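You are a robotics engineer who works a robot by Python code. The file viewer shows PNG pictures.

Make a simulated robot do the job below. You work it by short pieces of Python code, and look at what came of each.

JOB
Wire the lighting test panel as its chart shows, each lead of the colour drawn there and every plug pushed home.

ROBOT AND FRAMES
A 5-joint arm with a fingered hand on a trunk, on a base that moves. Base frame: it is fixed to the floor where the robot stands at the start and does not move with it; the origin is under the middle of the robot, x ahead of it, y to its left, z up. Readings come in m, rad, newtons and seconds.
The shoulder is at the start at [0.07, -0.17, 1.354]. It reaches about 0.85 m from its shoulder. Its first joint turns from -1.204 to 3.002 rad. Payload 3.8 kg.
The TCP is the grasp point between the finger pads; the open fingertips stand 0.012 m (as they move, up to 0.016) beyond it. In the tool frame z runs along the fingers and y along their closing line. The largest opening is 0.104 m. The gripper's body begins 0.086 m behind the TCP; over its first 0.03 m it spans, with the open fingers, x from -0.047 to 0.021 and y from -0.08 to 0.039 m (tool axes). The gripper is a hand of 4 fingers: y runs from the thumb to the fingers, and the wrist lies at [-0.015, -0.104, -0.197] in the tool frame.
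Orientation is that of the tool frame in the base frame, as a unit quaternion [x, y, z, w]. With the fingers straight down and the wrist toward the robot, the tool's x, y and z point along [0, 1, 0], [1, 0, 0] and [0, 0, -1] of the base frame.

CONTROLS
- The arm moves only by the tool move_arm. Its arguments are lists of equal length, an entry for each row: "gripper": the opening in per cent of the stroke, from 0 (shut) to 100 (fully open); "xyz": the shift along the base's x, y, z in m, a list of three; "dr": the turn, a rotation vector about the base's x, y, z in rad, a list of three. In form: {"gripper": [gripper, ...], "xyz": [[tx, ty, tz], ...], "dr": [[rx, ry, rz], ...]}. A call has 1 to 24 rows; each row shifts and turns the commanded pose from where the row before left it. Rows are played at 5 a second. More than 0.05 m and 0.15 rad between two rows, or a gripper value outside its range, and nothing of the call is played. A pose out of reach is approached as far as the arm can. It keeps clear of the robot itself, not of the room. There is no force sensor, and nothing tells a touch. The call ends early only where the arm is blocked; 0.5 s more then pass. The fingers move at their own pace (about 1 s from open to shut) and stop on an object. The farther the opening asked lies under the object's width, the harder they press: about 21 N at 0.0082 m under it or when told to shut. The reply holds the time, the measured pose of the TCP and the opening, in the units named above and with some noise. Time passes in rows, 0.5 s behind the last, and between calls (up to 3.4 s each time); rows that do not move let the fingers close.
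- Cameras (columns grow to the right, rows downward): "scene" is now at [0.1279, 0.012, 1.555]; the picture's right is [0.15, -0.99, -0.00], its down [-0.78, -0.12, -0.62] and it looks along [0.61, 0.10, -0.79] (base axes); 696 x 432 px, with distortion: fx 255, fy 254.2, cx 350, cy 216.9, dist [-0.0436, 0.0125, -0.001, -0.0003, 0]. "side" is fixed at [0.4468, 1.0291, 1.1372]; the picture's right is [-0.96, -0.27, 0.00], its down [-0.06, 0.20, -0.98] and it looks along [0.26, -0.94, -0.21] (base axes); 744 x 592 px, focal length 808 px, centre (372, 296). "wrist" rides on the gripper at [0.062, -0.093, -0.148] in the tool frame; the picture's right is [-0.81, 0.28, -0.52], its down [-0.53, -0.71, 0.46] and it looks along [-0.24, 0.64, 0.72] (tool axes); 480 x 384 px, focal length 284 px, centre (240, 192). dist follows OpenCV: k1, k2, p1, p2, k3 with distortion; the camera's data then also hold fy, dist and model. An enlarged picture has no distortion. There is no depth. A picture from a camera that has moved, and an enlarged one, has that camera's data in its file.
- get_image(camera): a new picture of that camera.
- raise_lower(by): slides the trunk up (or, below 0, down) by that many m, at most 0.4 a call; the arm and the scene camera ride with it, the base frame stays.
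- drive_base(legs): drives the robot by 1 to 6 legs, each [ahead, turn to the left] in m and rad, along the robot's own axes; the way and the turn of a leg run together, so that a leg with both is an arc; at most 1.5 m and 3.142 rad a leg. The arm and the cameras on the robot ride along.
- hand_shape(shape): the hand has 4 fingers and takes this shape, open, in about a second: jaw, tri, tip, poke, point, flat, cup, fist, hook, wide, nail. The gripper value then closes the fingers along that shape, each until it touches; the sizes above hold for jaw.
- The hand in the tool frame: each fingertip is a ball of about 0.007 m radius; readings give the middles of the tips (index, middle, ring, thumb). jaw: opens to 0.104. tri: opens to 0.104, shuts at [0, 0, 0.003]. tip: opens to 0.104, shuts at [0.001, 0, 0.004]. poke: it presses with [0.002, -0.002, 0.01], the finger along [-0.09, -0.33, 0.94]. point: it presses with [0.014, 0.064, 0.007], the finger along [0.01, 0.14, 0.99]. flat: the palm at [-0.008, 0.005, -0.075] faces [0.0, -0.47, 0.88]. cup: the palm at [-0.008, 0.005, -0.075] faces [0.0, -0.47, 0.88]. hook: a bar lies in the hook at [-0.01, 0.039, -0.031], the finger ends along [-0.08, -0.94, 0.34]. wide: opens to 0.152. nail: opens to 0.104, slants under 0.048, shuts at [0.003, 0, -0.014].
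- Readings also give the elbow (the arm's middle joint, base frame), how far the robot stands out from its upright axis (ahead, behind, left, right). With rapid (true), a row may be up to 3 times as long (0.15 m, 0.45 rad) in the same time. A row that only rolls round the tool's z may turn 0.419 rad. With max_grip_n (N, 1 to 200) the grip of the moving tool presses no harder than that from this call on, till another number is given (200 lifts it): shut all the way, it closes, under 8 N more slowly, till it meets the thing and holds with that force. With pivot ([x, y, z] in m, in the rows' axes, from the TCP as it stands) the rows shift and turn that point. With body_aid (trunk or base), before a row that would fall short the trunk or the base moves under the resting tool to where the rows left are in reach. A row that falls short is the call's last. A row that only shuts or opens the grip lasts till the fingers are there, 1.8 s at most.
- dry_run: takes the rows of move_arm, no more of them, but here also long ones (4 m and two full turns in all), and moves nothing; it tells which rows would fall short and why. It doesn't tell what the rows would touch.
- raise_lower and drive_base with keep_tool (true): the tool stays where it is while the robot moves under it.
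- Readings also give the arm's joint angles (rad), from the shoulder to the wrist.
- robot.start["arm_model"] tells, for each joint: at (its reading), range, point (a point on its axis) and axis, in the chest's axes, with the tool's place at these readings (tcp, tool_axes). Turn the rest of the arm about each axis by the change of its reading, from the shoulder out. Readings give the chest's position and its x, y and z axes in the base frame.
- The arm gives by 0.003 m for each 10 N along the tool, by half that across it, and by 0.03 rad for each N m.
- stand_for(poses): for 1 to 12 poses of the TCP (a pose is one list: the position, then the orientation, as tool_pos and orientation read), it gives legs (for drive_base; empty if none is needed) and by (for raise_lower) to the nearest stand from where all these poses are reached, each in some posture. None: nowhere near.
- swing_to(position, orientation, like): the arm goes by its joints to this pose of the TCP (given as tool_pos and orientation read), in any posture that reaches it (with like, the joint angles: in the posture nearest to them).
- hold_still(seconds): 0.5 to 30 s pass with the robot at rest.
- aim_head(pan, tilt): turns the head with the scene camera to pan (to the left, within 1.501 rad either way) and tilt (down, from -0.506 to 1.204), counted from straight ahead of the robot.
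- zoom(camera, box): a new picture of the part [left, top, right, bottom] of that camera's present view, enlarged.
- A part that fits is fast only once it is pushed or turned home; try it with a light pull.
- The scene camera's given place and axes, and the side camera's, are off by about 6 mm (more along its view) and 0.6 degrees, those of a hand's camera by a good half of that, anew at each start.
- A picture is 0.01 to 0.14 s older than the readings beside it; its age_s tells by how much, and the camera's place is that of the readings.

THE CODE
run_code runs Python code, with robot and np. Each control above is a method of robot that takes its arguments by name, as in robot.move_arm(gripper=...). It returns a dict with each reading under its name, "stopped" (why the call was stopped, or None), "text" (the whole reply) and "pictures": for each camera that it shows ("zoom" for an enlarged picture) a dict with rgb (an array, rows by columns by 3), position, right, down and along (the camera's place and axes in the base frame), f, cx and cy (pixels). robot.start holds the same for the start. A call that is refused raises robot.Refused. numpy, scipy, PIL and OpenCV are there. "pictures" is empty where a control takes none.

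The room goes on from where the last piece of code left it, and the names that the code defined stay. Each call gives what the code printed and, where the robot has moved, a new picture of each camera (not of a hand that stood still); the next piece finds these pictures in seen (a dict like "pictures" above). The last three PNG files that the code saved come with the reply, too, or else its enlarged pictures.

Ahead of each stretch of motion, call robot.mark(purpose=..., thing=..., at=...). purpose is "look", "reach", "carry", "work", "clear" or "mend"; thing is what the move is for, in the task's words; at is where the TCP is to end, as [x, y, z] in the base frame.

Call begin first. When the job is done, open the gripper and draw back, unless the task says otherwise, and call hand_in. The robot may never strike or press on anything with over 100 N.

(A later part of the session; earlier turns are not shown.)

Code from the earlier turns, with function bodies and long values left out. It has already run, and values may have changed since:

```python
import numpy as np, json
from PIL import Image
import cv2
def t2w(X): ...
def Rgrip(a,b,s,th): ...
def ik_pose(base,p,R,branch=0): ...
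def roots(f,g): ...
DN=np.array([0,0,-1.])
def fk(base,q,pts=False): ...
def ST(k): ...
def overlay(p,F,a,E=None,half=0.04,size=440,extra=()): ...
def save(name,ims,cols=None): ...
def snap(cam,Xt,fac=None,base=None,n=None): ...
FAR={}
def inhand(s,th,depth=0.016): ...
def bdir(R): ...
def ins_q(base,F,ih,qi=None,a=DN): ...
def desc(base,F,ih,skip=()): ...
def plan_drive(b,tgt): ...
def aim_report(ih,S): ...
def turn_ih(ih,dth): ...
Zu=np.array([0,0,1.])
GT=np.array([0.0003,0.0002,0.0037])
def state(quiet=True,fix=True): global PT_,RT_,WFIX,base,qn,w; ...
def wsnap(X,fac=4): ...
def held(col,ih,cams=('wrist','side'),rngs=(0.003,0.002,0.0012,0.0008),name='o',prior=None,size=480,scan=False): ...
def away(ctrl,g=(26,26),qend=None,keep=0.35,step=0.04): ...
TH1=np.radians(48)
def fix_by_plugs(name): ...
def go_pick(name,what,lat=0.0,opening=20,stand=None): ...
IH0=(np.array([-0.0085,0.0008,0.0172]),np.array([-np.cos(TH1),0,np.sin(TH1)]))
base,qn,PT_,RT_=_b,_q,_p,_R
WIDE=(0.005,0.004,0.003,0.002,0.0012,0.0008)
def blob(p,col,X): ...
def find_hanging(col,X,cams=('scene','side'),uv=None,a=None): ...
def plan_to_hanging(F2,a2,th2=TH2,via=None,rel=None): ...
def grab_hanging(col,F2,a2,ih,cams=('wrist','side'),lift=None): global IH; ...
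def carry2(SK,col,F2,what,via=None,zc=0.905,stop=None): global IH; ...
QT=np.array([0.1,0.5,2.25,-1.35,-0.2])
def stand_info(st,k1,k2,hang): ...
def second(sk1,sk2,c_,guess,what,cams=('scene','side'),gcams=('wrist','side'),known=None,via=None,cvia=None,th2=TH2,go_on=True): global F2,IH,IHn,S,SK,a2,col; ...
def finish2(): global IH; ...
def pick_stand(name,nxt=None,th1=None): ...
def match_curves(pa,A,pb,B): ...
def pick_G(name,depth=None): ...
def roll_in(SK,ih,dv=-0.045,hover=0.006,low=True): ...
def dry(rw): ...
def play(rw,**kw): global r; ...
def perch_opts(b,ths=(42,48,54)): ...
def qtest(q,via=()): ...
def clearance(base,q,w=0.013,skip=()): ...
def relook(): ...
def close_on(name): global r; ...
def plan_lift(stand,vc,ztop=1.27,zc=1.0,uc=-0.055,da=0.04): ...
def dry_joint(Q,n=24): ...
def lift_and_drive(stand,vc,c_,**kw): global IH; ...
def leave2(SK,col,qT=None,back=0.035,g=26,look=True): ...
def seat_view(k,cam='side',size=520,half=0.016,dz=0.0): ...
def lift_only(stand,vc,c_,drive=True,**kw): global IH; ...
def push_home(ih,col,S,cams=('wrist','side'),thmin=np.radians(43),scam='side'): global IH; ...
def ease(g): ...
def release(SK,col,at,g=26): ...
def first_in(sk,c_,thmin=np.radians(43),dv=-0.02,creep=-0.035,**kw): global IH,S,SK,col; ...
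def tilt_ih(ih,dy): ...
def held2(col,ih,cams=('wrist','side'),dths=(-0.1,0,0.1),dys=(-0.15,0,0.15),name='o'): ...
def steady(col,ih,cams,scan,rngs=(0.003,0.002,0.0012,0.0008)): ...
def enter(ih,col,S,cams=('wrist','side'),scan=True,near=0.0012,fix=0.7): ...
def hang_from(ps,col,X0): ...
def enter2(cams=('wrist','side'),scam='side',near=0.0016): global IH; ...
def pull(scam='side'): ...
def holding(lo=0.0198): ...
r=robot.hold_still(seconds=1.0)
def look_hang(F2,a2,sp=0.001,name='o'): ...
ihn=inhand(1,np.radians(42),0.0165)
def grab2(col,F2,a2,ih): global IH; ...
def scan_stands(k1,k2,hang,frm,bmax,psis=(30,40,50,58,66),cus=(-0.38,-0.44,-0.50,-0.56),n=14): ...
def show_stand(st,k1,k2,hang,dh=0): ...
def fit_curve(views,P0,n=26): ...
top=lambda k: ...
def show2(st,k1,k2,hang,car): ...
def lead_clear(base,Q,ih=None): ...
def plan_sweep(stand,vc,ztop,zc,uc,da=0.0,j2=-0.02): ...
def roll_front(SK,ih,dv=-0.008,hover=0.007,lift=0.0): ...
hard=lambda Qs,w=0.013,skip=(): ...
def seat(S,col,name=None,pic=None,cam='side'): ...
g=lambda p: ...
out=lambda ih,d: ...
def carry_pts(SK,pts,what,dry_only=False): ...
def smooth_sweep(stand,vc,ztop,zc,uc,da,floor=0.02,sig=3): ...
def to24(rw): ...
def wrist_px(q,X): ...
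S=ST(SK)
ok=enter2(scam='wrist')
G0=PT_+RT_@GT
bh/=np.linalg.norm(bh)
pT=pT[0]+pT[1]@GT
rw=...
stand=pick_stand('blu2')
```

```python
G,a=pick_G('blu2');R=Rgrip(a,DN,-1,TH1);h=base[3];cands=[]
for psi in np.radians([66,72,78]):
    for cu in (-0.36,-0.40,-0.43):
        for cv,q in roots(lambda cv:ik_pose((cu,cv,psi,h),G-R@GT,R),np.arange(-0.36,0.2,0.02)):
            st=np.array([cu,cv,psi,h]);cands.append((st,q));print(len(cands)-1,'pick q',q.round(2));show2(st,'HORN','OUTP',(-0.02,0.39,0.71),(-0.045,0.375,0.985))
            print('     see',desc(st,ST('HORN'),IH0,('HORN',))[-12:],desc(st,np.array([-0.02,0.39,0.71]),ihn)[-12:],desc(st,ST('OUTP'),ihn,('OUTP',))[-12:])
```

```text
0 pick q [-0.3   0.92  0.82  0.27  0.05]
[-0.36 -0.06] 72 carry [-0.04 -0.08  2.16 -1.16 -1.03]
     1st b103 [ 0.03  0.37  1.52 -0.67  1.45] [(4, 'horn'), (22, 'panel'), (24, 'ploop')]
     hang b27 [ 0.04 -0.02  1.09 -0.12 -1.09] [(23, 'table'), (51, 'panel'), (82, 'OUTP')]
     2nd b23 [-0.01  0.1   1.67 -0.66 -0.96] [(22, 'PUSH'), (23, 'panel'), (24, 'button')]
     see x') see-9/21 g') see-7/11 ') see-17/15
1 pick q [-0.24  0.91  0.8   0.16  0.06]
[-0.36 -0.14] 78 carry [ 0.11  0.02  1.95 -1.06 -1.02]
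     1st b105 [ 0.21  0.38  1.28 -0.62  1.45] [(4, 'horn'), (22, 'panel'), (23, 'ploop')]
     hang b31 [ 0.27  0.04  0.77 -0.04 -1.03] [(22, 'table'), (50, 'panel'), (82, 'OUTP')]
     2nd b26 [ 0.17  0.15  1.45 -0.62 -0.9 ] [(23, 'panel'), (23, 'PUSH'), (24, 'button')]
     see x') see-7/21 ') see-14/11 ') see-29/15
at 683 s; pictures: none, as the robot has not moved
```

```python
stand=cands[0]
print(plan_drive(base,stand[0]),clearance(stand[0],stand[1],0.02)[:4])
go_pick('blu2','blue lead for HORN to OUT',stand=stand)
```

```text
[[-0.09287871069768266, 1.1921002725867293], [-0.4334339832558524, 0.0], [-0.09287871069768266, -0.6440578587546849]] [(0.0009, 'table', 'thumb'), (0.0022, 'blu2', 'index'), (0.0883, 'wall', 'thumb'), (0.2845, 'chart', 'mid')]
legs [[-0.093, 1.192], [-0.433, 0.0], [-0.093, -0.644]] max base u -0.353 hand u -0.356 0.115 clear (0.1118, 'barch', 'thumb')
  landed [-0.3655 -0.0499  1.2428  1.3576] wanted [-0.36   -0.0557  1.2566  1.3582] None
  theta 49.5 yaw 0.006 tilt 0.001
  18 [(0.0132, 'blu2', 'index', 17), (0.0209, 'table', 'thumb', 17), (0.0883, 'wall', 'thumb', 17)]
hand is off its reading by [-0.2  1.5  0.5] mm [0.1 0.  0. ] mrad; rms mm 0.09 [40]
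t 695.7 base [-0.3662 -0.0511  1.2433  1.3579] q [-0.264  0.909  0.779  0.286 -0.005] pinch [0.4153 0.0275 0.8287] w 0.0201 tips [0.0002, 0.0169, 0.0039] [-0.0005, -0.0173, 0.0027]
hand is off its reading by [-0.   0.3  0.4] mm [ 0. -0.  0.] mrad; rms mm 0.05 [26]
  pinch - aim mm [0.  0.1 0.6]
at 696 s; pictures: scene, wrist, side, o.png
```

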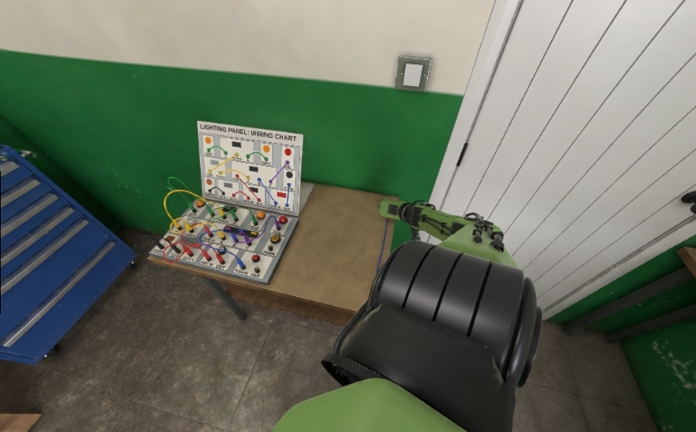

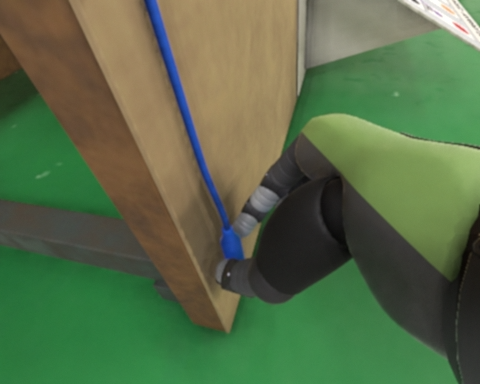

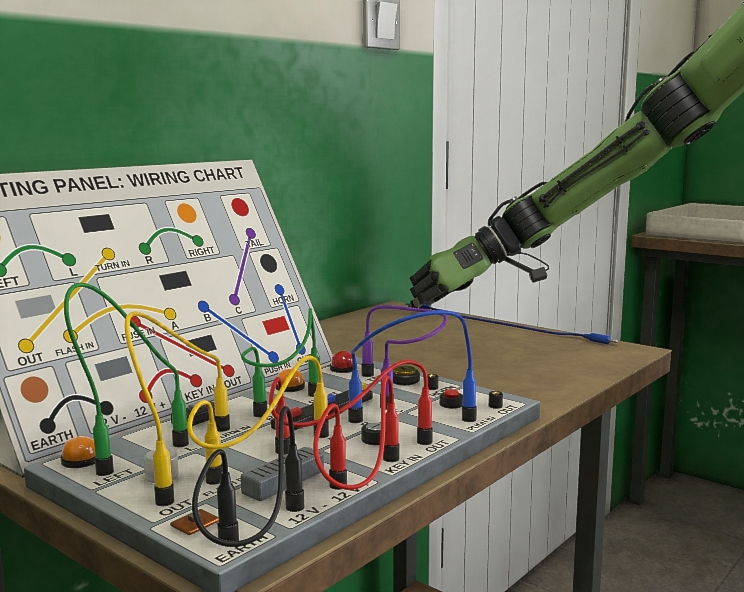

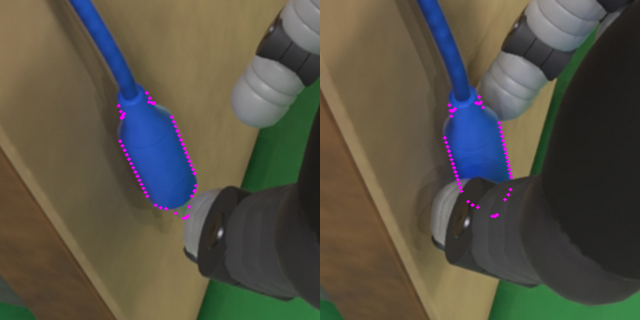

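```python
IH=close_on('blu2');print(IH)
p=wsnap(FAR['blu2'][0],3);save('o',[overlay(p,*FAR['blu2'],size=480)])
blu2=FAR.pop('blu2')
for kw in (dict(ztop=1.29,zc=0.985,uc=-0.045,da=0.04),dict(ztop=1.27,zc=0.985,uc=-0.045,da=0.0)):
    try:
        A,B,Q=plan_lift(base,0.36,**kw);print(dry(A[0]),lead_clear(base,Q))
        print(np.hstack([np.array([fk(base,q)[0] for q in B[1]]),B[1]]).round(2)[::2])
    except AssertionError as e: print('assert')
print(np.hstack([np.array([fk(base,q)[0] for q in A[1]]),A[1]]).round(3)[::2])
```

```text
hand is off its reading by [ 0.  -0.1 -0.1] mm [-0.  0. -0.] mrad; rms mm 0.14 [14]
  closed: width 0.0042 tips [0.0001 0.0127 0.005 ] [ 0.0004 -0.0133  0.0031] pinch-aim [-0.1  1.5  1.2]
  spring mm [ 0.6 -2.4 -1.2]
(array([-0.0093, -0.0012,  0.0173]), array([-0.6422,  0.0033,  0.7665]))
lift rows 15 26 qc [-0.08 -0.06  2.21 -1.17 -1.02] [(0.0436, 'table', 'index', 0), (0.0938, 'wall', 'index', 0), (0.1215, 'barch', 'index', 39)] q range [-0.65 -0.13  0.76 -1.88 -1.16] [0.22 1.52 2.39 0.3  0.66]
None (np.float64(0.047), 'ploop', 68, array([0.097, 0.357, 1.296]))
[[ 0.35  0.06  1.23 -0.3   1.52  1.99 -1.88  0.19]
 [ 0.34  0.08  1.25 -0.22  1.52  2.05 -1.88  0.12]
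 [ 0.32  0.13  1.28 -0.07  1.47  2.16 -1.8  -0.02]
 [ 0.29  0.19  1.29  0.06  1.36  2.24 -1.64 -0.17]
 [ 0.26  0.25  1.29  0.15  1.21  2.29 -1.46 -0.36]
 [ 0.21  0.3   1.29  0.2   1.03  2.33 -1.27 -0.59]
 [ 0.15  0.35  1.3   0.22  0.79  2.36 -1.07 -0.86]
 [ 0.07  0.39  1.29  0.2   0.45  2.38 -0.84 -1.09]
 [ 0.02  0.41  1.26  0.14  0.13  2.38 -0.73 -1.16]
 [-0.02  0.41  1.22  0.07 -0.06  2.39 -0.77 -1.11]
 [-0.04  0.4   1.15 -0.01 -0.13  2.38 -0.9  -1.02]
 [-0.05  0.38  1.07 -0.07 -0.12  2.36 -1.07 -0.97]
 [-0.05  0.36  1.01 -0.08 -0.09  2.26 -1.15 -1.  ]
 [-0.05  0.36  0.99 -0.08 -0.06  2.21 -1.17 -1.02]]
lift rows 15 24 qc [-0.08 -0.06  2.21 -1.17 -1.02] [(0.0427, 'table', 'index', 0), (0.0938, 'wall', 'index', 0), (0.1215, 'barch', 'index', 37)] q range [-0.65 -0.12  0.76 -1.88 -1.31] [0.2  1.5  2.38 0.3  0.67]
None (np.float64(0.032), 'panel', 81, array([-0.021,  0.391,  1.23 ]))
[[ 0.34  0.06  1.21 -0.31  1.5   2.   -1.87  0.25]
 [ 0.34  0.08  1.23 -0.23  1.49  2.05 -1.87  0.18]
 [ 0.32  0.13  1.26 -0.08  1.44  2.15 -1.79  0.03]
 [ 0.29  0.19  1.27  0.04  1.32  2.23 -1.63 -0.13]
 [ 0.26  0.25  1.27  0.13  1.17  2.28 -1.45 -0.34]
 [ 0.21  0.31  1.27  0.19  0.98  2.32 -1.27 -0.59]
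 [ 0.15  0.35  1.28  0.2   0.74  2.36 -1.08 -0.89]
 [ 0.06  0.39  1.27  0.17  0.37  2.37 -0.85 -1.18]
 [ 0.    0.4   1.22  0.07  0.02  2.38 -0.77 -1.3 ]
 [-0.03  0.39  1.15 -0.03 -0.11  2.38 -0.87 -1.27]
 [-0.05  0.37  1.07 -0.09 -0.12  2.35 -1.03 -1.16]
 [-0.05  0.36  1.01 -0.09 -0.08  2.26 -1.13 -1.06]
 [-0.05  0.36  0.99 -0.08 -0.06  2.21 -1.17 -1.02]]
[[ 0.413  0.029  0.83  -0.25   0.902  0.763  0.298 -0.016]
 [ 0.411  0.029  0.854 -0.388  1.003  0.979  0.1    0.161]
 [ 0.403  0.034  0.894 -0.553  1.166  1.276 -0.275  0.412]
 [ 0.397  0.038  0.936 -0.632  1.286  1.487 -0.651  0.575]
 [ 0.388  0.035  0.985 -0.65   1.364  1.651 -1.027  0.659]
 [ 0.376  0.028  1.048 -0.613  1.416  1.786 -1.402  0.648]
 [ 0.36   0.028  1.13  -0.501  1.46   1.891 -1.734  0.5  ]
 [ 0.348  0.052  1.199 -0.348  1.493  1.974 -1.867  0.297]]
at 697 s; pictures: scene, wrist, side, o.png
```

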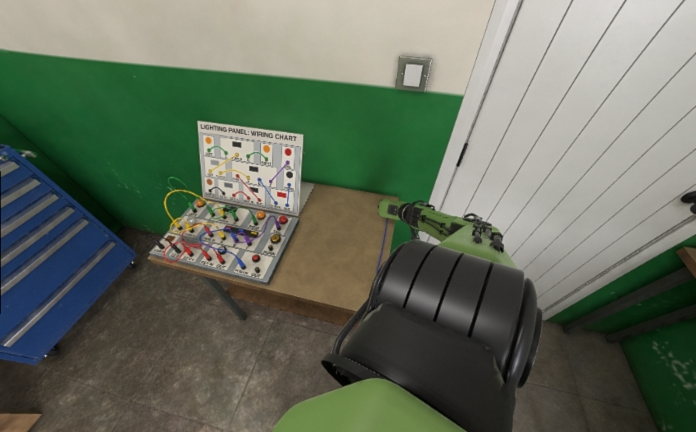

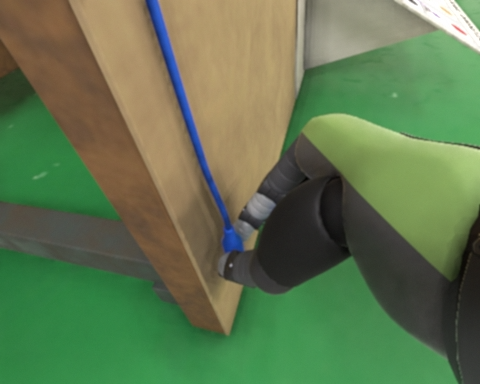

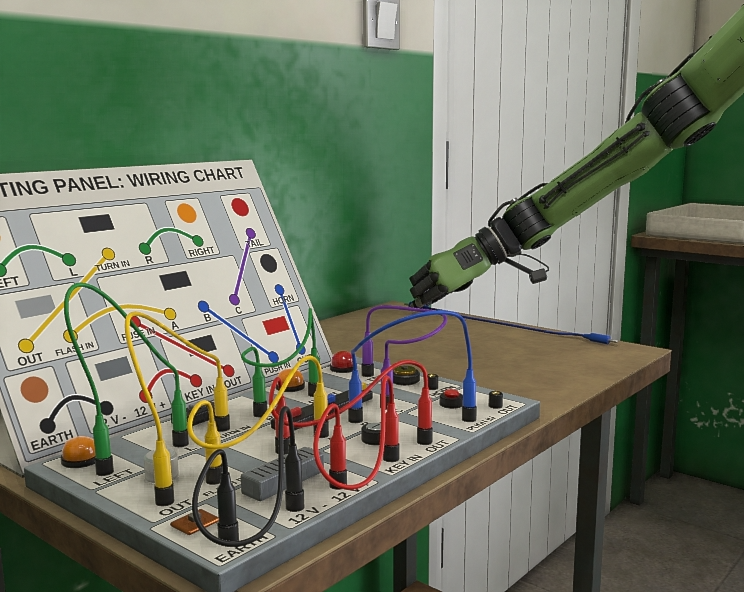

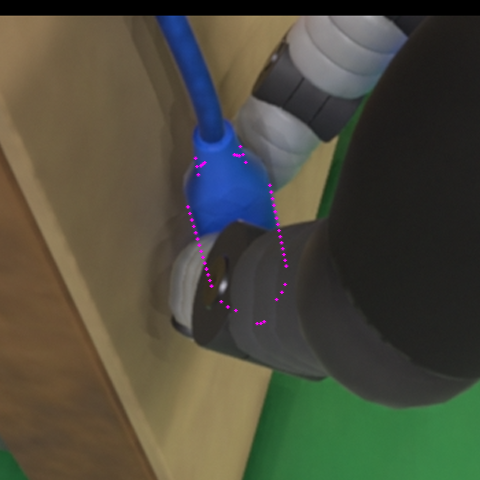

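```python
A,B,Q=plan_lift(base,0.355,ztop=1.32,zc=0.985,uc=-0.045,da=0.04);print(dry(A[0]),lead_clear(base,Q))
robot.mark(purpose='carry',thing='blue lead to HORN',at=t2w(ST('HORN')+[0,0,0.03]).round(3).tolist())
play(A[0]);state();holding()
for da,fl in ((0.04,-0.08),(0.02,-0.06),(0.03,-0.04),(0.0,-0.04)):
    B,Q=smooth_sweep(base,0.355,1.32,0.985,-0.045,da,fl);rw=to24(B[0]);t=dry(rw);print(da,fl,len(rw['gripper']),t)
    if t is None and lead_clear(base,Q)[0]>0.04:
        play(rw);state();holding();break
print(qn.round(2))
```

```text
lift rows 16 28 qc [-0.09 -0.06  2.22 -1.17 -1.02] [(0.0426, 'table', 'index', 0), (0.0931, 'wall', 'index', 0), (0.1249, 'barch', 'index', 42)] q range [-0.65 -0.13  0.76 -1.89 -1.14] [0.25 1.54 2.38 0.3  0.66]
None (np.float64(0.06), 'panel', 83, array([-0.054,  0.397,  1.231]))
23 [-0.24 -0.07  1.99 -1.89 -1.06] [ 0.74  1.54  2.38 -1.17  0.09] (np.float64(0.073), 'ploop', 32, array([0.101, 0.351, 1.333])) [(0.1249, 'barch', 'index', 23), (0.1346, 'PUSH', 'index', 23), (0.1395, 'wall', 'index', 0)]
  smooth 22 [-0.24 -0.07  1.99 -1.89 -1.05] [ 0.73  1.54  2.37 -1.17  0.09] (np.float64(0.071), 'panel', 49, array([-0.062,  0.392,  1.239])) [(0.1249, 'barch', 'index', 22)]
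0.04 -0.08 22 None
[-0.09 -0.06  2.22 -1.17 -1.02]
at 708 s; pictures: scene, wrist, side
```

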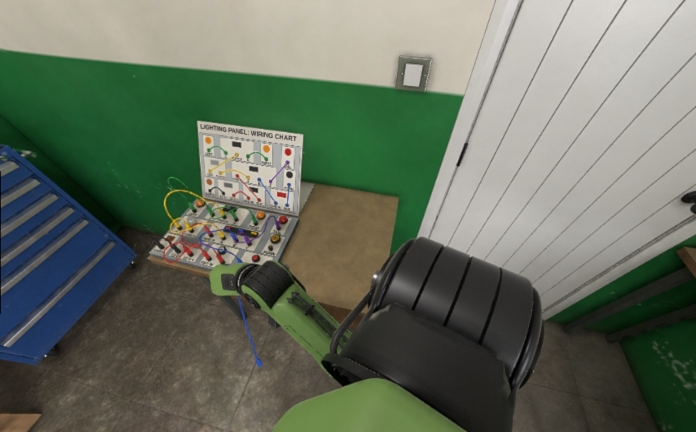

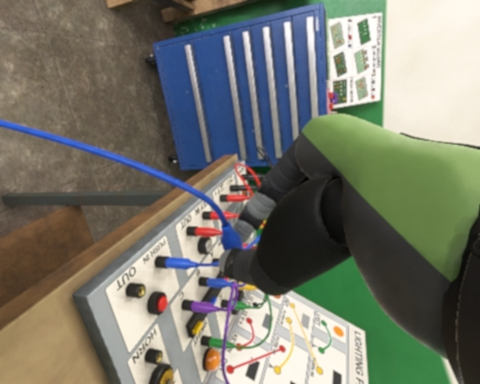

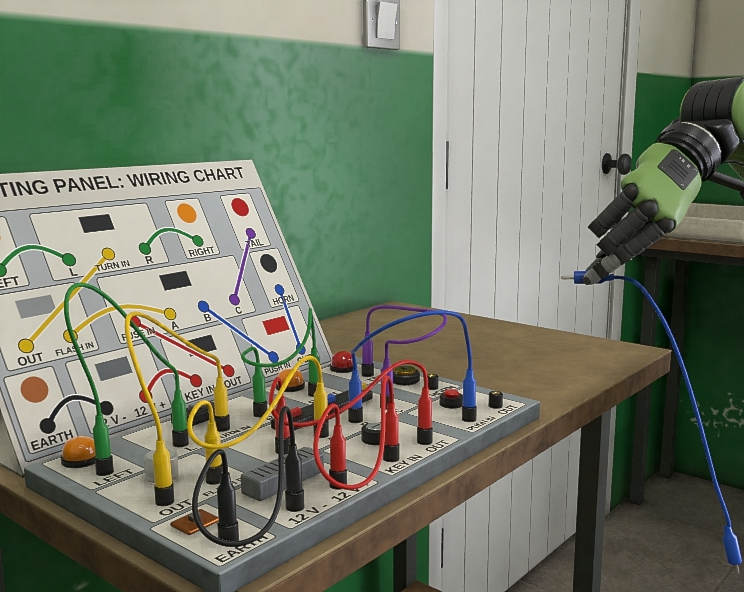

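```python
SK='HORN';S=ST(SK);col='blue';state()
IH=held(col,inhand(-1,np.radians(46),0.0165),rngs=WIDE);IH=held(col,IH)
print(r['width'],r['fingertips'][0],r['fingertips'][3])
i2=turn_ih(IH,-0.035)
for dv in (-0.02,-0.035):
    rw,Qs,c=roll_in(SK,i2,dv=dv);print(dry(rw),hard(Qs,skip=(SK,)))
for q in Qs:
    p,R=fk(base,q);print((p+R@GT).round(3),'a',(R@i2[1]).round(2),'top',(p+R@(i2[0]-i2[1]*0.038)).round(3),[(round(d*1e3),k_,n) for d,k_,n in clearance(base,q,skip=(SK,))[:3]])
```

```text
n [14, 44] in hand: F [-0.011   0.0005  0.0178] a [-0.7157 -0.0136  0.6983] theta 44.3 depth mm 17.9 off mm [1.5 1.2 1.6]
  n [14, 47] in hand: F [-0.011   0.0003  0.0178] a [-0.7152 -0.0198  0.6987] theta 44.3 depth mm 17.8 off mm [1.5 1.2 1.6]
0.0071 [0.0007, 0.01, 0.0039] [-0.0002, -0.011, 0.0036]
  roll in 19 [(0.0118, 'ploop', 'index', 17), (0.0245, 'horn', 'index', 19), (0.0425, 'button', 'thumb', 19)]
None 0.0245
  roll in 19 [(0.0135, 'ploop', 'index', 18), (0.0245, 'horn', 'index', 19), (0.0425, 'button', 'thumb', 19)]
None 0.0245
[-0.046  0.356  0.985] a [ 0.92  0.39 -0.01] top [-0.065  0.348  0.984] [(125, 'barch', 'index'), (135, 'PUSH', 'index'), (145, 'ploop', 'index')]
[-0.044  0.355  0.985] a [ 0.93  0.35 -0.04] top [-0.063  0.349  0.984] [(124, 'barch', 'index'), (134, 'PUSH', 'index'), (143, 'ploop', 'index')]
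[-0.041  0.355  0.984] a [ 0.95  0.29 -0.1 ] top [-0.061  0.35   0.984] [(121, 'barch', 'index'), (132, 'PUSH', 'index'), (140, 'ploop', 'index')]
[-0.037  0.355  0.983] a [ 0.96  0.21 -0.18] top [-0.056  0.352  0.985] [(118, 'barch', 'index'), (128, 'PUSH', 'index'), (135, 'ploop', 'index')]
[-0.032  0.355  0.982] a [ 0.95  0.14 -0.27] top [-0.052  0.353  0.985] [(114, 'barch', 'index'), (125, 'PUSH', 'index'), (130, 'ploop', 'index')]
[-0.026  0.355  0.98 ] a [ 0.93  0.07 -0.36] top [-0.046  0.355  0.985] [(110, 'barch', 'index'), (121, 'PUSH', 'index'), (124, 'ploop', 'index')]
[-0.02   0.355  0.977] a [ 0.89  0.01 -0.45] top [-0.039  0.356  0.985] [(107, 'barch', 'index'), (116, 'PUSH', 'index'), (117, 'ploop', 'index')]
[-0.014  0.354  0.974] a [ 0.84 -0.05 -0.54] top [-0.032  0.356  0.983] [(103, 'barch', 'index'), (111, 'ploop', 'index'), (112, 'PUSH', 'index')]
[-0.009  0.353  0.97 ] a [ 0.77 -0.09 -0.63] top [-0.025  0.357  0.981] [(99, 'barch', 'index'), (104, 'ploop', 'index'), (107, 'PUSH', 'index')]
[-0.003  0.353  0.965] a [ 0.69 -0.12 -0.71] top [-0.018  0.357  0.978] [(96, 'barch', 'index'), (98, 'ploop', 'index'), (103, 'PUSH', 'index')]
[0.002 0.352 0.96 ] a [ 0.6  -0.14 -0.78] top [-0.011  0.356  0.975] [(92, 'ploop', 'index'), (94, 'barch', 'index'), (99, 'PUSH', 'index')]
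[0.007 0.351 0.955] a [ 0.51 -0.15 -0.85] top [-0.004  0.356  0.971] [(85, 'ploop', 'index'), (91, 'barch', 'index'), (95, 'PUSH', 'index')]
[0.013 0.351 0.95 ] a [ 0.4  -0.15 -0.9 ] top [0.004 0.356 0.967] [(78, 'ploop', 'index'), (89, 'barch', 'index'), (91, 'PUSH', 'index')]
[0.019 0.35  0.944] a [ 0.29 -0.14 -0.95] top [0.012 0.355 0.963] [(72, 'ploop', 'index'), (87, 'barch', 'index'), (88, 'PUSH', 'index')]
[0.026 0.351 0.938] a [ 0.18 -0.11 -0.98] top [0.022 0.355 0.957] [(65, 'ploop', 'index'), (82, 'OUTP', 'index'), (84, 'PUSH', 'index')]
[0.037 0.352 0.93 ] a [ 0.07 -0.07 -0.99] top [0.035 0.356 0.949] [(56, 'ploop', 'index'), (74, 'OUTP', 'index'), (80, 'PUSH', 'index')]
[0.061 0.36  0.917] a [ 0.   -0.02 -1.  ] top [0.061 0.363 0.937] [(36, 'ploop', 'index'), (62, 'OUTP', 'thumb'), (65, 'button', 'index')]
[0.091 0.374 0.907] a [-0. -0. -1.] top [0.091 0.376 0.927] [(16, 'ploop', 'index'), (53, 'button', 'thumb'), (55, 'horn', 'index')]
[0.114 0.383 0.897] a [-0. -0. -1.] top [0.114 0.385 0.917] [(14, 'ploop', 'index'), (34, 'horn', 'index'), (44, 'button', 'thumb')]
[0.125 0.387 0.891] a [ 0. -0. -1.] top [0.125 0.389 0.911] [(16, 'ploop', 'index'), (24, 'horn', 'index'), (42, 'button', 'thumb')]
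at 713 s; pictures: scene, wrist, side, o.png
```

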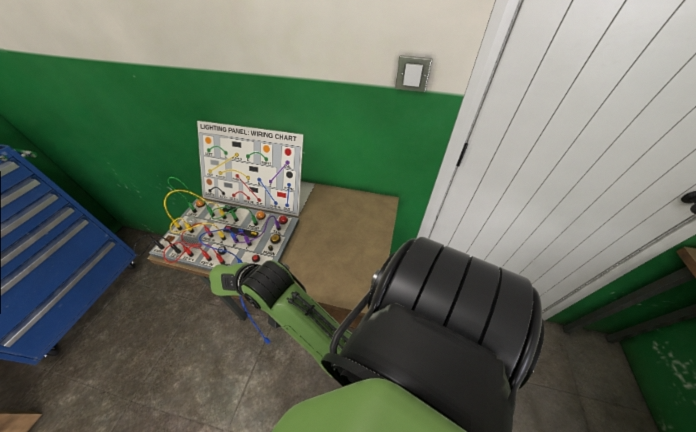

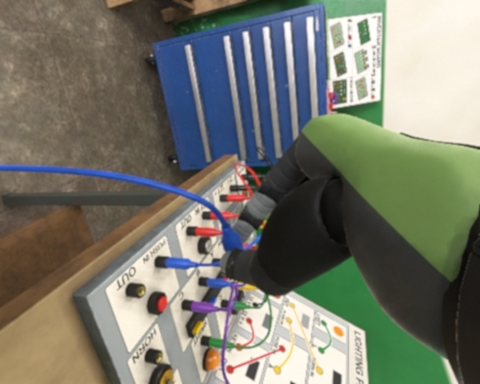

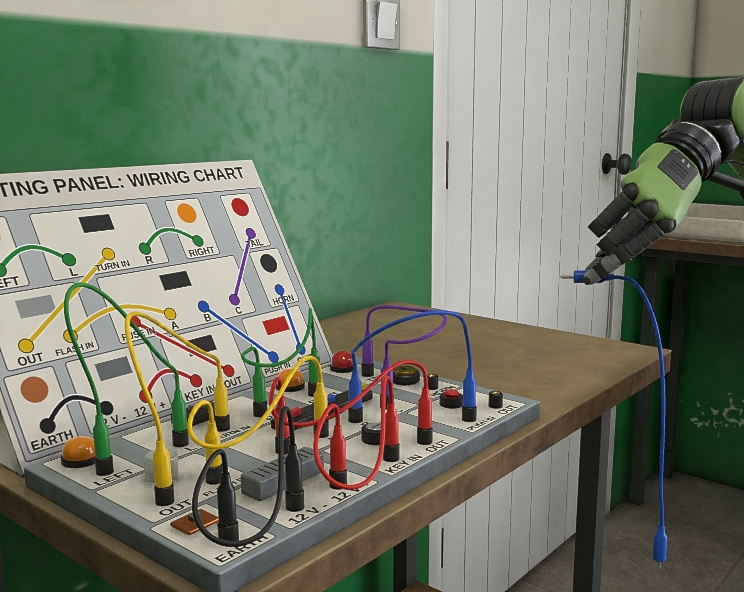

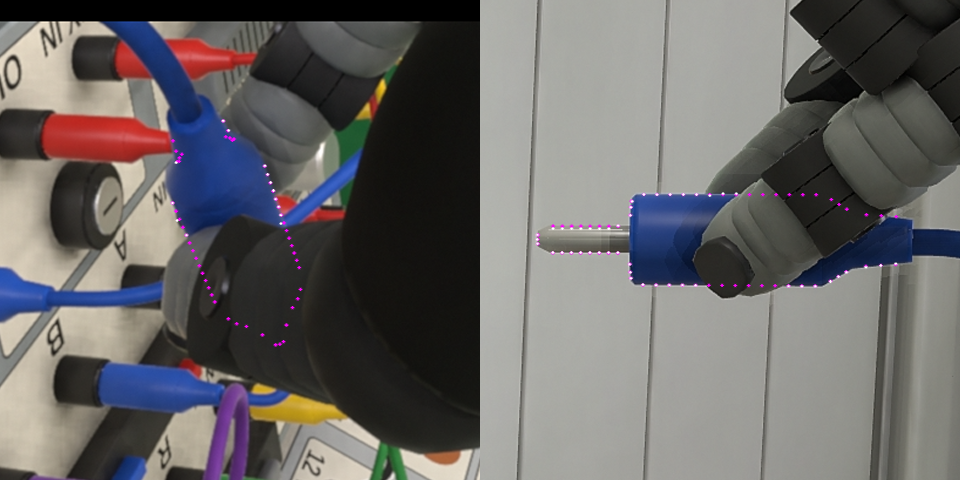

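```python
robot.mark(purpose='carry',thing='blue plug to HORN',at=t2w(S+[0,0,0.035]).round(3).tolist())
play(rw);state(False);holding()
IH=steady(col,i2,('wrist','side'),True);T=aim_report(IH,S);print(r['width'],r['fingertips'][0],r['fingertips'][3])
```

```text
wrist fix mm [0.4 0.2 0.3] [] rms None
t 716.8 base [-0.3665 -0.0512  1.2431  1.3567] q [-0.005  0.4    1.559 -0.59   1.532] pinch [0.1248 0.3863 0.8904] w 0.0094 tips [0.0012, 0.0102, 0.0045] [-0.0007, -0.0119, 0.0032]
  n [22, 52] in hand: F [-0.009   0.0006  0.0167] a [-0.7177  0.0312  0.6957] theta 44.1 depth mm 15.6 off mm [2. 1. 2.]
  n [20, 47] in hand: F [-0.0105  0.0009  0.0163] a [-0.7711  0.0121  0.6366] theta 39.5 depth mm 16.2 off mm [1.7 1.6 2.1]
  n [20, 49] in hand: F [-0.0106  0.0009  0.0162] a [-0.7761  0.0125  0.6305] theta 39.1 depth mm 16.2 off mm [1.7 1.6 2.1]
tip - socket mm [ 1.13 -1.35  6.61] tilt deg [ 2.3 -2.7]
0.0094 [0.0012, 0.0102, 0.0045] [-0.0007, -0.0119, 0.0032]
at 720 s; pictures: scene, wrist, side, o.png
```

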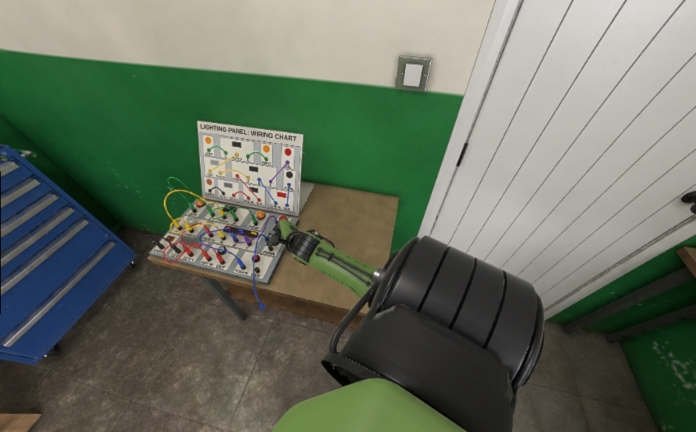

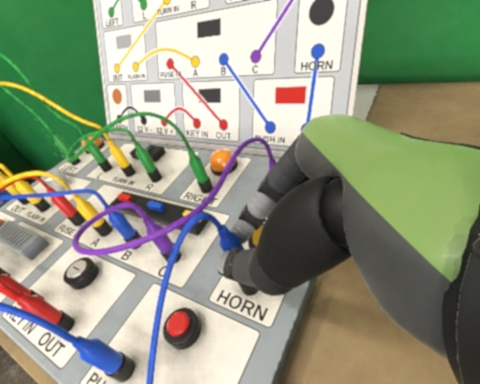

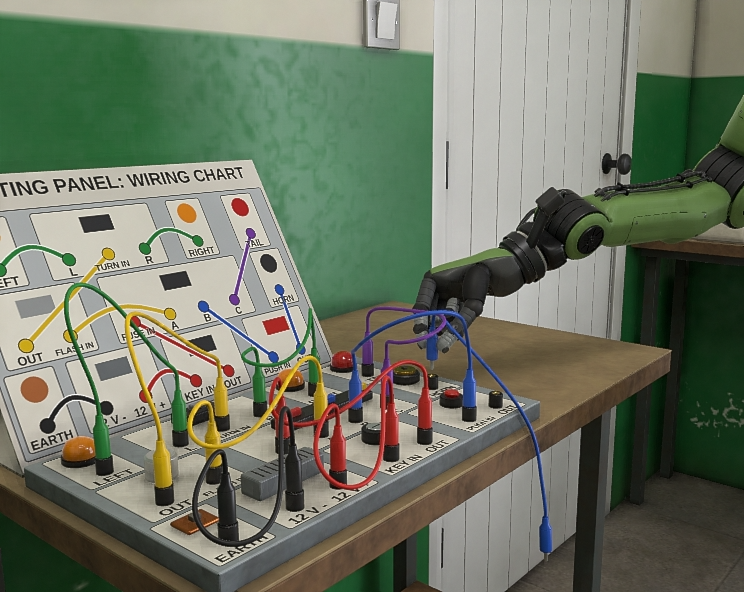

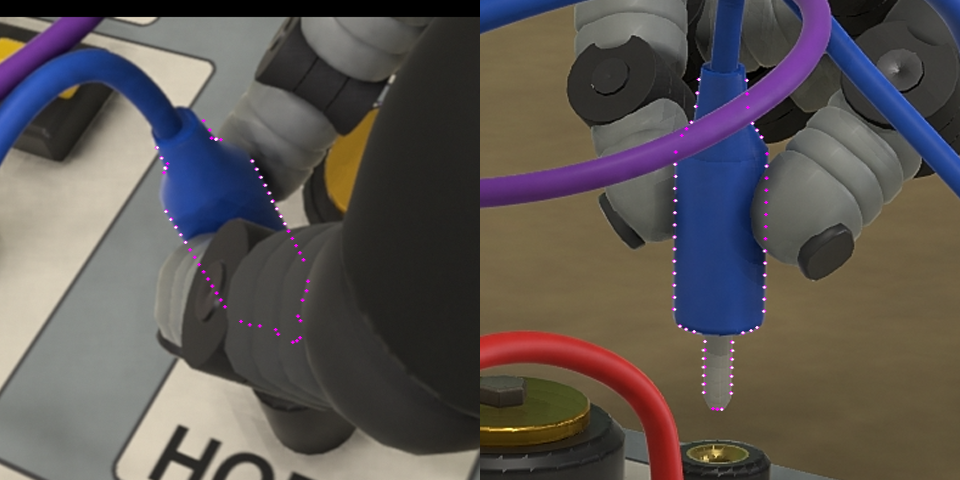

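```python
robot.mark(purpose='work',thing='blue plug in HORN',at=t2w(S+[0,0,0.02]).round(3).tolist())
IH,ok=enter(IH,col,S,scan=False);print(ok)
if ok: ok=push_home(IH,col,S,thmin=np.radians(43));print('home',ok)
```

```text
n [19, 53] in hand: F [-0.0106  0.0009  0.0162] a [-0.775   0.0106  0.6319] theta 39.2 depth mm 16.3 off mm [1.7 1.6 2.1]
  n [20, 51] in hand: F [-0.0106  0.0009  0.0162] a [-0.7753  0.0119  0.6315] theta 39.2 depth mm 16.3 off mm [1.7 1.6 2.1]
tip - socket mm [ 1.09 -1.33  6.59] tilt deg [ 2.3 -2.6]
  clear [(0.0195, 'horn', 'index', 1), (0.0196, 'ploop', 'index', 0)]
  t 720.8 off plan mm [0.12 0.02 0.62] mrad [-1.7 -4.1  3.1] tips [0.0012, 0.011, 0.0039] [0.0015, -0.0118, 0.0028]
  n [18, 48] in hand: F [-0.0114  0.0006  0.0166] a [-0.7784  0.0161  0.6275] theta 38.9 depth mm 18.3 off mm [1.5 0.7 1.8]
  n [18, 49] in hand: F [-0.0121  0.0012  0.0161] a [-0.784   0.0437  0.6192] theta 38.3 depth mm 18.5 off mm [1.1 0.8 1.3]
  n [18, 51] in hand: F [-0.0121  0.0012  0.0161] a [-0.7835  0.0435  0.6199] theta 38.4 depth mm 18.5 off mm [1.1 0.8 1.3]
tip - socket mm [ 1.19 -1.01  2.06] tilt deg [ 2.9 -1.3]
  clear [(0.0142, 'horn', 'index', 3), (0.0187, 'ploop', 'index', 0)]
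  t 722.8 off plan mm [-0.62  0.44  1.56] mrad [-0.   1.9 -2. ] tips [0.0012, 0.011, 0.0039] [-0.0018, -0.0116, 0.0026]
  n [20, 51] in hand: F [-0.0124  0.0015  0.0158] a [-0.8004  0.0659  0.5958] theta 36.7 depth mm 17.3 off mm [1.7 0.7 2.2]
tip - socket mm [ 0.05 -0.31 -2.89] tilt deg [ 4.3 -2.7]
entered
True
  clear [(0.0034, 'horn', 'index', 5), (0.0214, 'panel', 'index', 5)]
  t 724.4 off plan mm [0.55 1.26 3.47] mrad [10.4 -0.2 -2.1] tips [0.0024, 0.0096, 0.0044] [0.0004, -0.0107, 0.002]
  n [21, 45] in hand: F [-0.0087  0.0011  0.0156] a [-0.7404  0.0437  0.6708] theta 42.2 depth mm 15.8 off mm [1.6 1.  1.7]
tip - socket mm [-0.12 -0.02 -8.72] tilt deg [-1.1 -0.4]
  clear [(0.0008, 'horn', 'index', 3), (0.0178, 'panel', 'index', 3)]
  t 725.6 off plan mm [0.89 0.45 3.19] mrad [ 3.2 -7.3  5. ] tips [0.0029, 0.0102, 0.004] [0.0024, -0.0115, 0.0014]
  spring mm [-0.2 -1.6 -8.6]
  seat gap mm 0.12 tilt [-0.2 -0.1] n 32 rim 5
  clear [(0.0064, 'horn', 'index', 0), (0.0231, 'ploop', 'index', 2)]
  t 726.7 off plan mm [ -0.36  -1.34 -11.17] mrad [-17.2   9.9  -3.7] tips [0.0016, 0.0105, 0.0039] [-0.0003, -0.0112, 0.0023]
  spring mm [-0.3 -0.3  3.3]
  seat gap mm 0.21 tilt [-0.2 -0.2] n 33 rim 3
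home True
at 727 s; pictures: scene, wrist, side, o.png, o1.png
```

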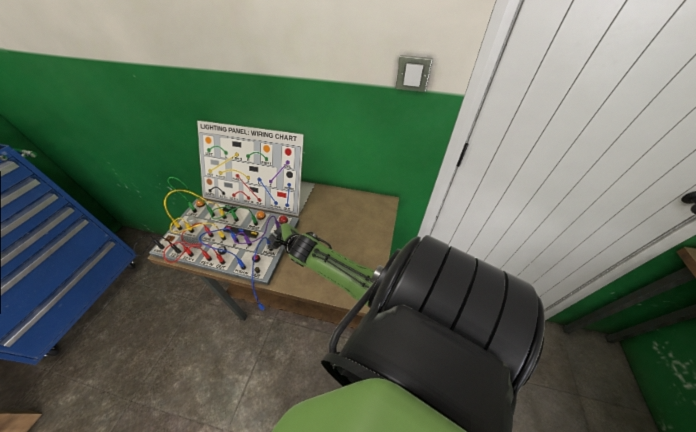

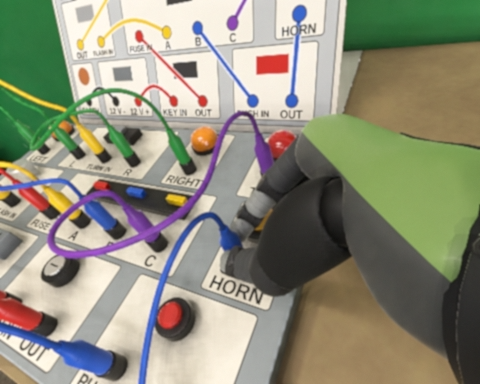

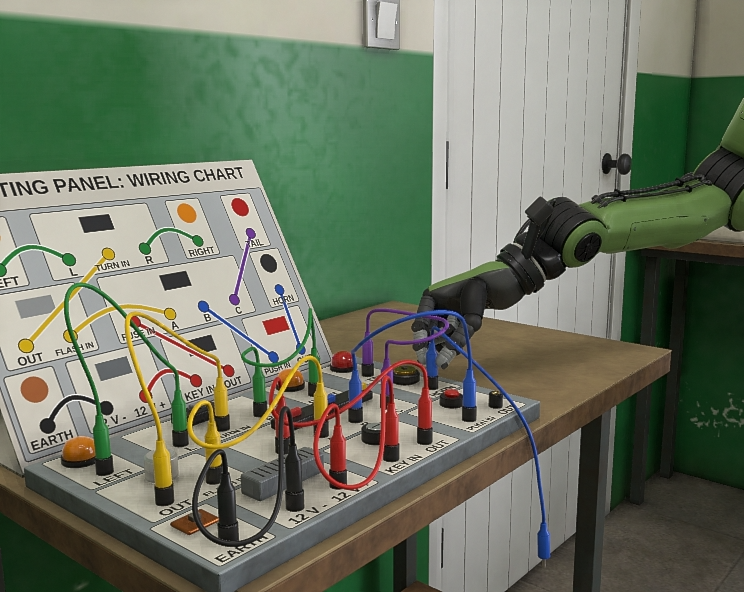

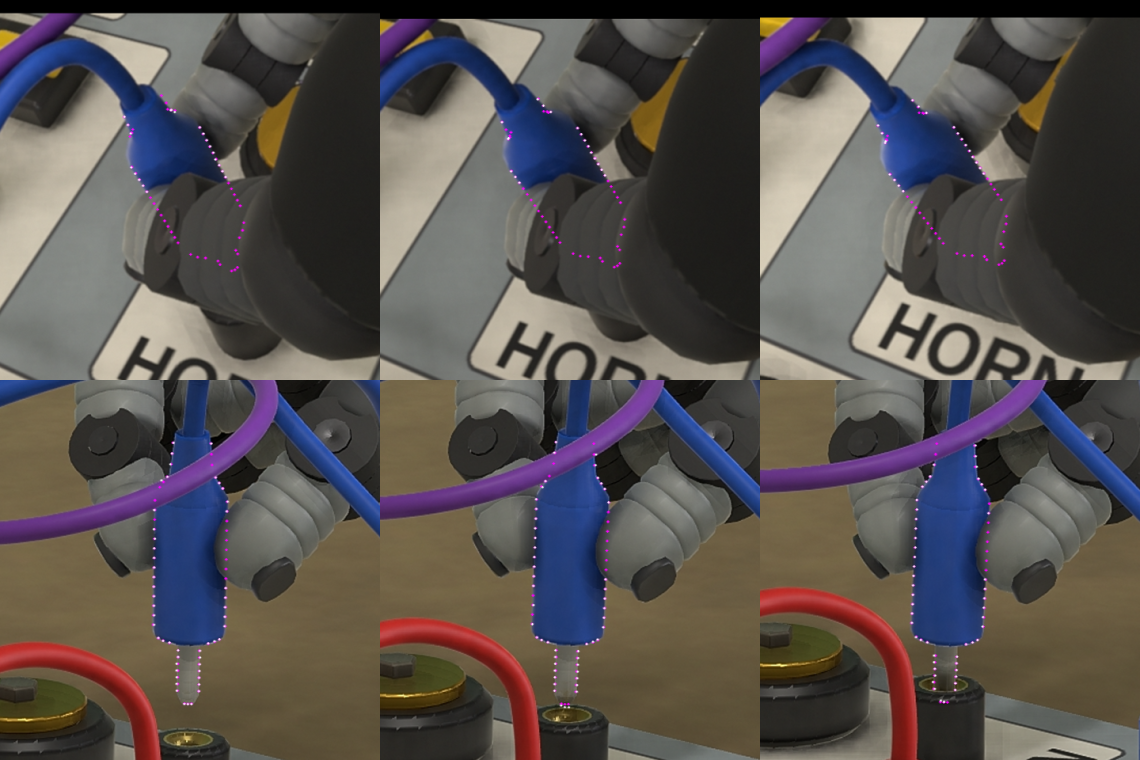

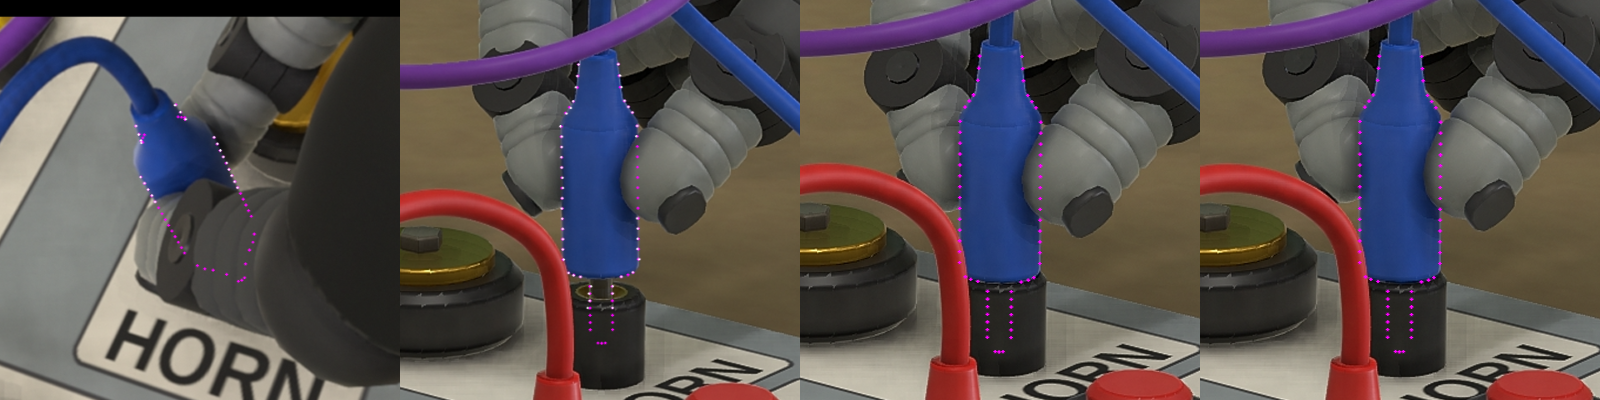

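```python
release('HORN','blue',np.array([0.08,0.33,0.93]),g=24)
X0=np.array([-0.025,0.39,0.715]);pA=snap('side',X0,fac=6);pB=snap('scene',X0,fac=6)
F2,a2=hang_from([pA,pB],'blue',X0)
pA=snap('side',F2,fac=6);pB=snap('scene',F2,fac=6);F2,a2=hang_from([pA,pB],'blue',F2-a2*0.015)
save('o',hang_from.ims+[cv2.resize(seat_view('HORN','side'),(360,360))],3)
pS=snap('scene',np.array([0.05,0.40,0.85]),fac=6);pD=snap('side',np.array([0.05,0.40,0.82]),fac=2.2)
Image.fromarray(pS['rgb']).save('o1.png');Image.fromarray(pD['rgb']).save('o2.png')
```

```text
blob [-0.0248  0.3927  0.7017] [0.0001 0.0001]
blue hanging [-0.0251  0.3924  0.687 ] [-0.0404 -0.0259 -0.9988] [59, 34]
blob [-0.0247  0.3925  0.7017] [0. 0.]
blue hanging [-0.025   0.3922  0.6869] [-0.0417 -0.0243 -0.9988] [57, 36]
at 729 s; pictures: scene, wrist, side, o.png, o1.png, o2.png
```

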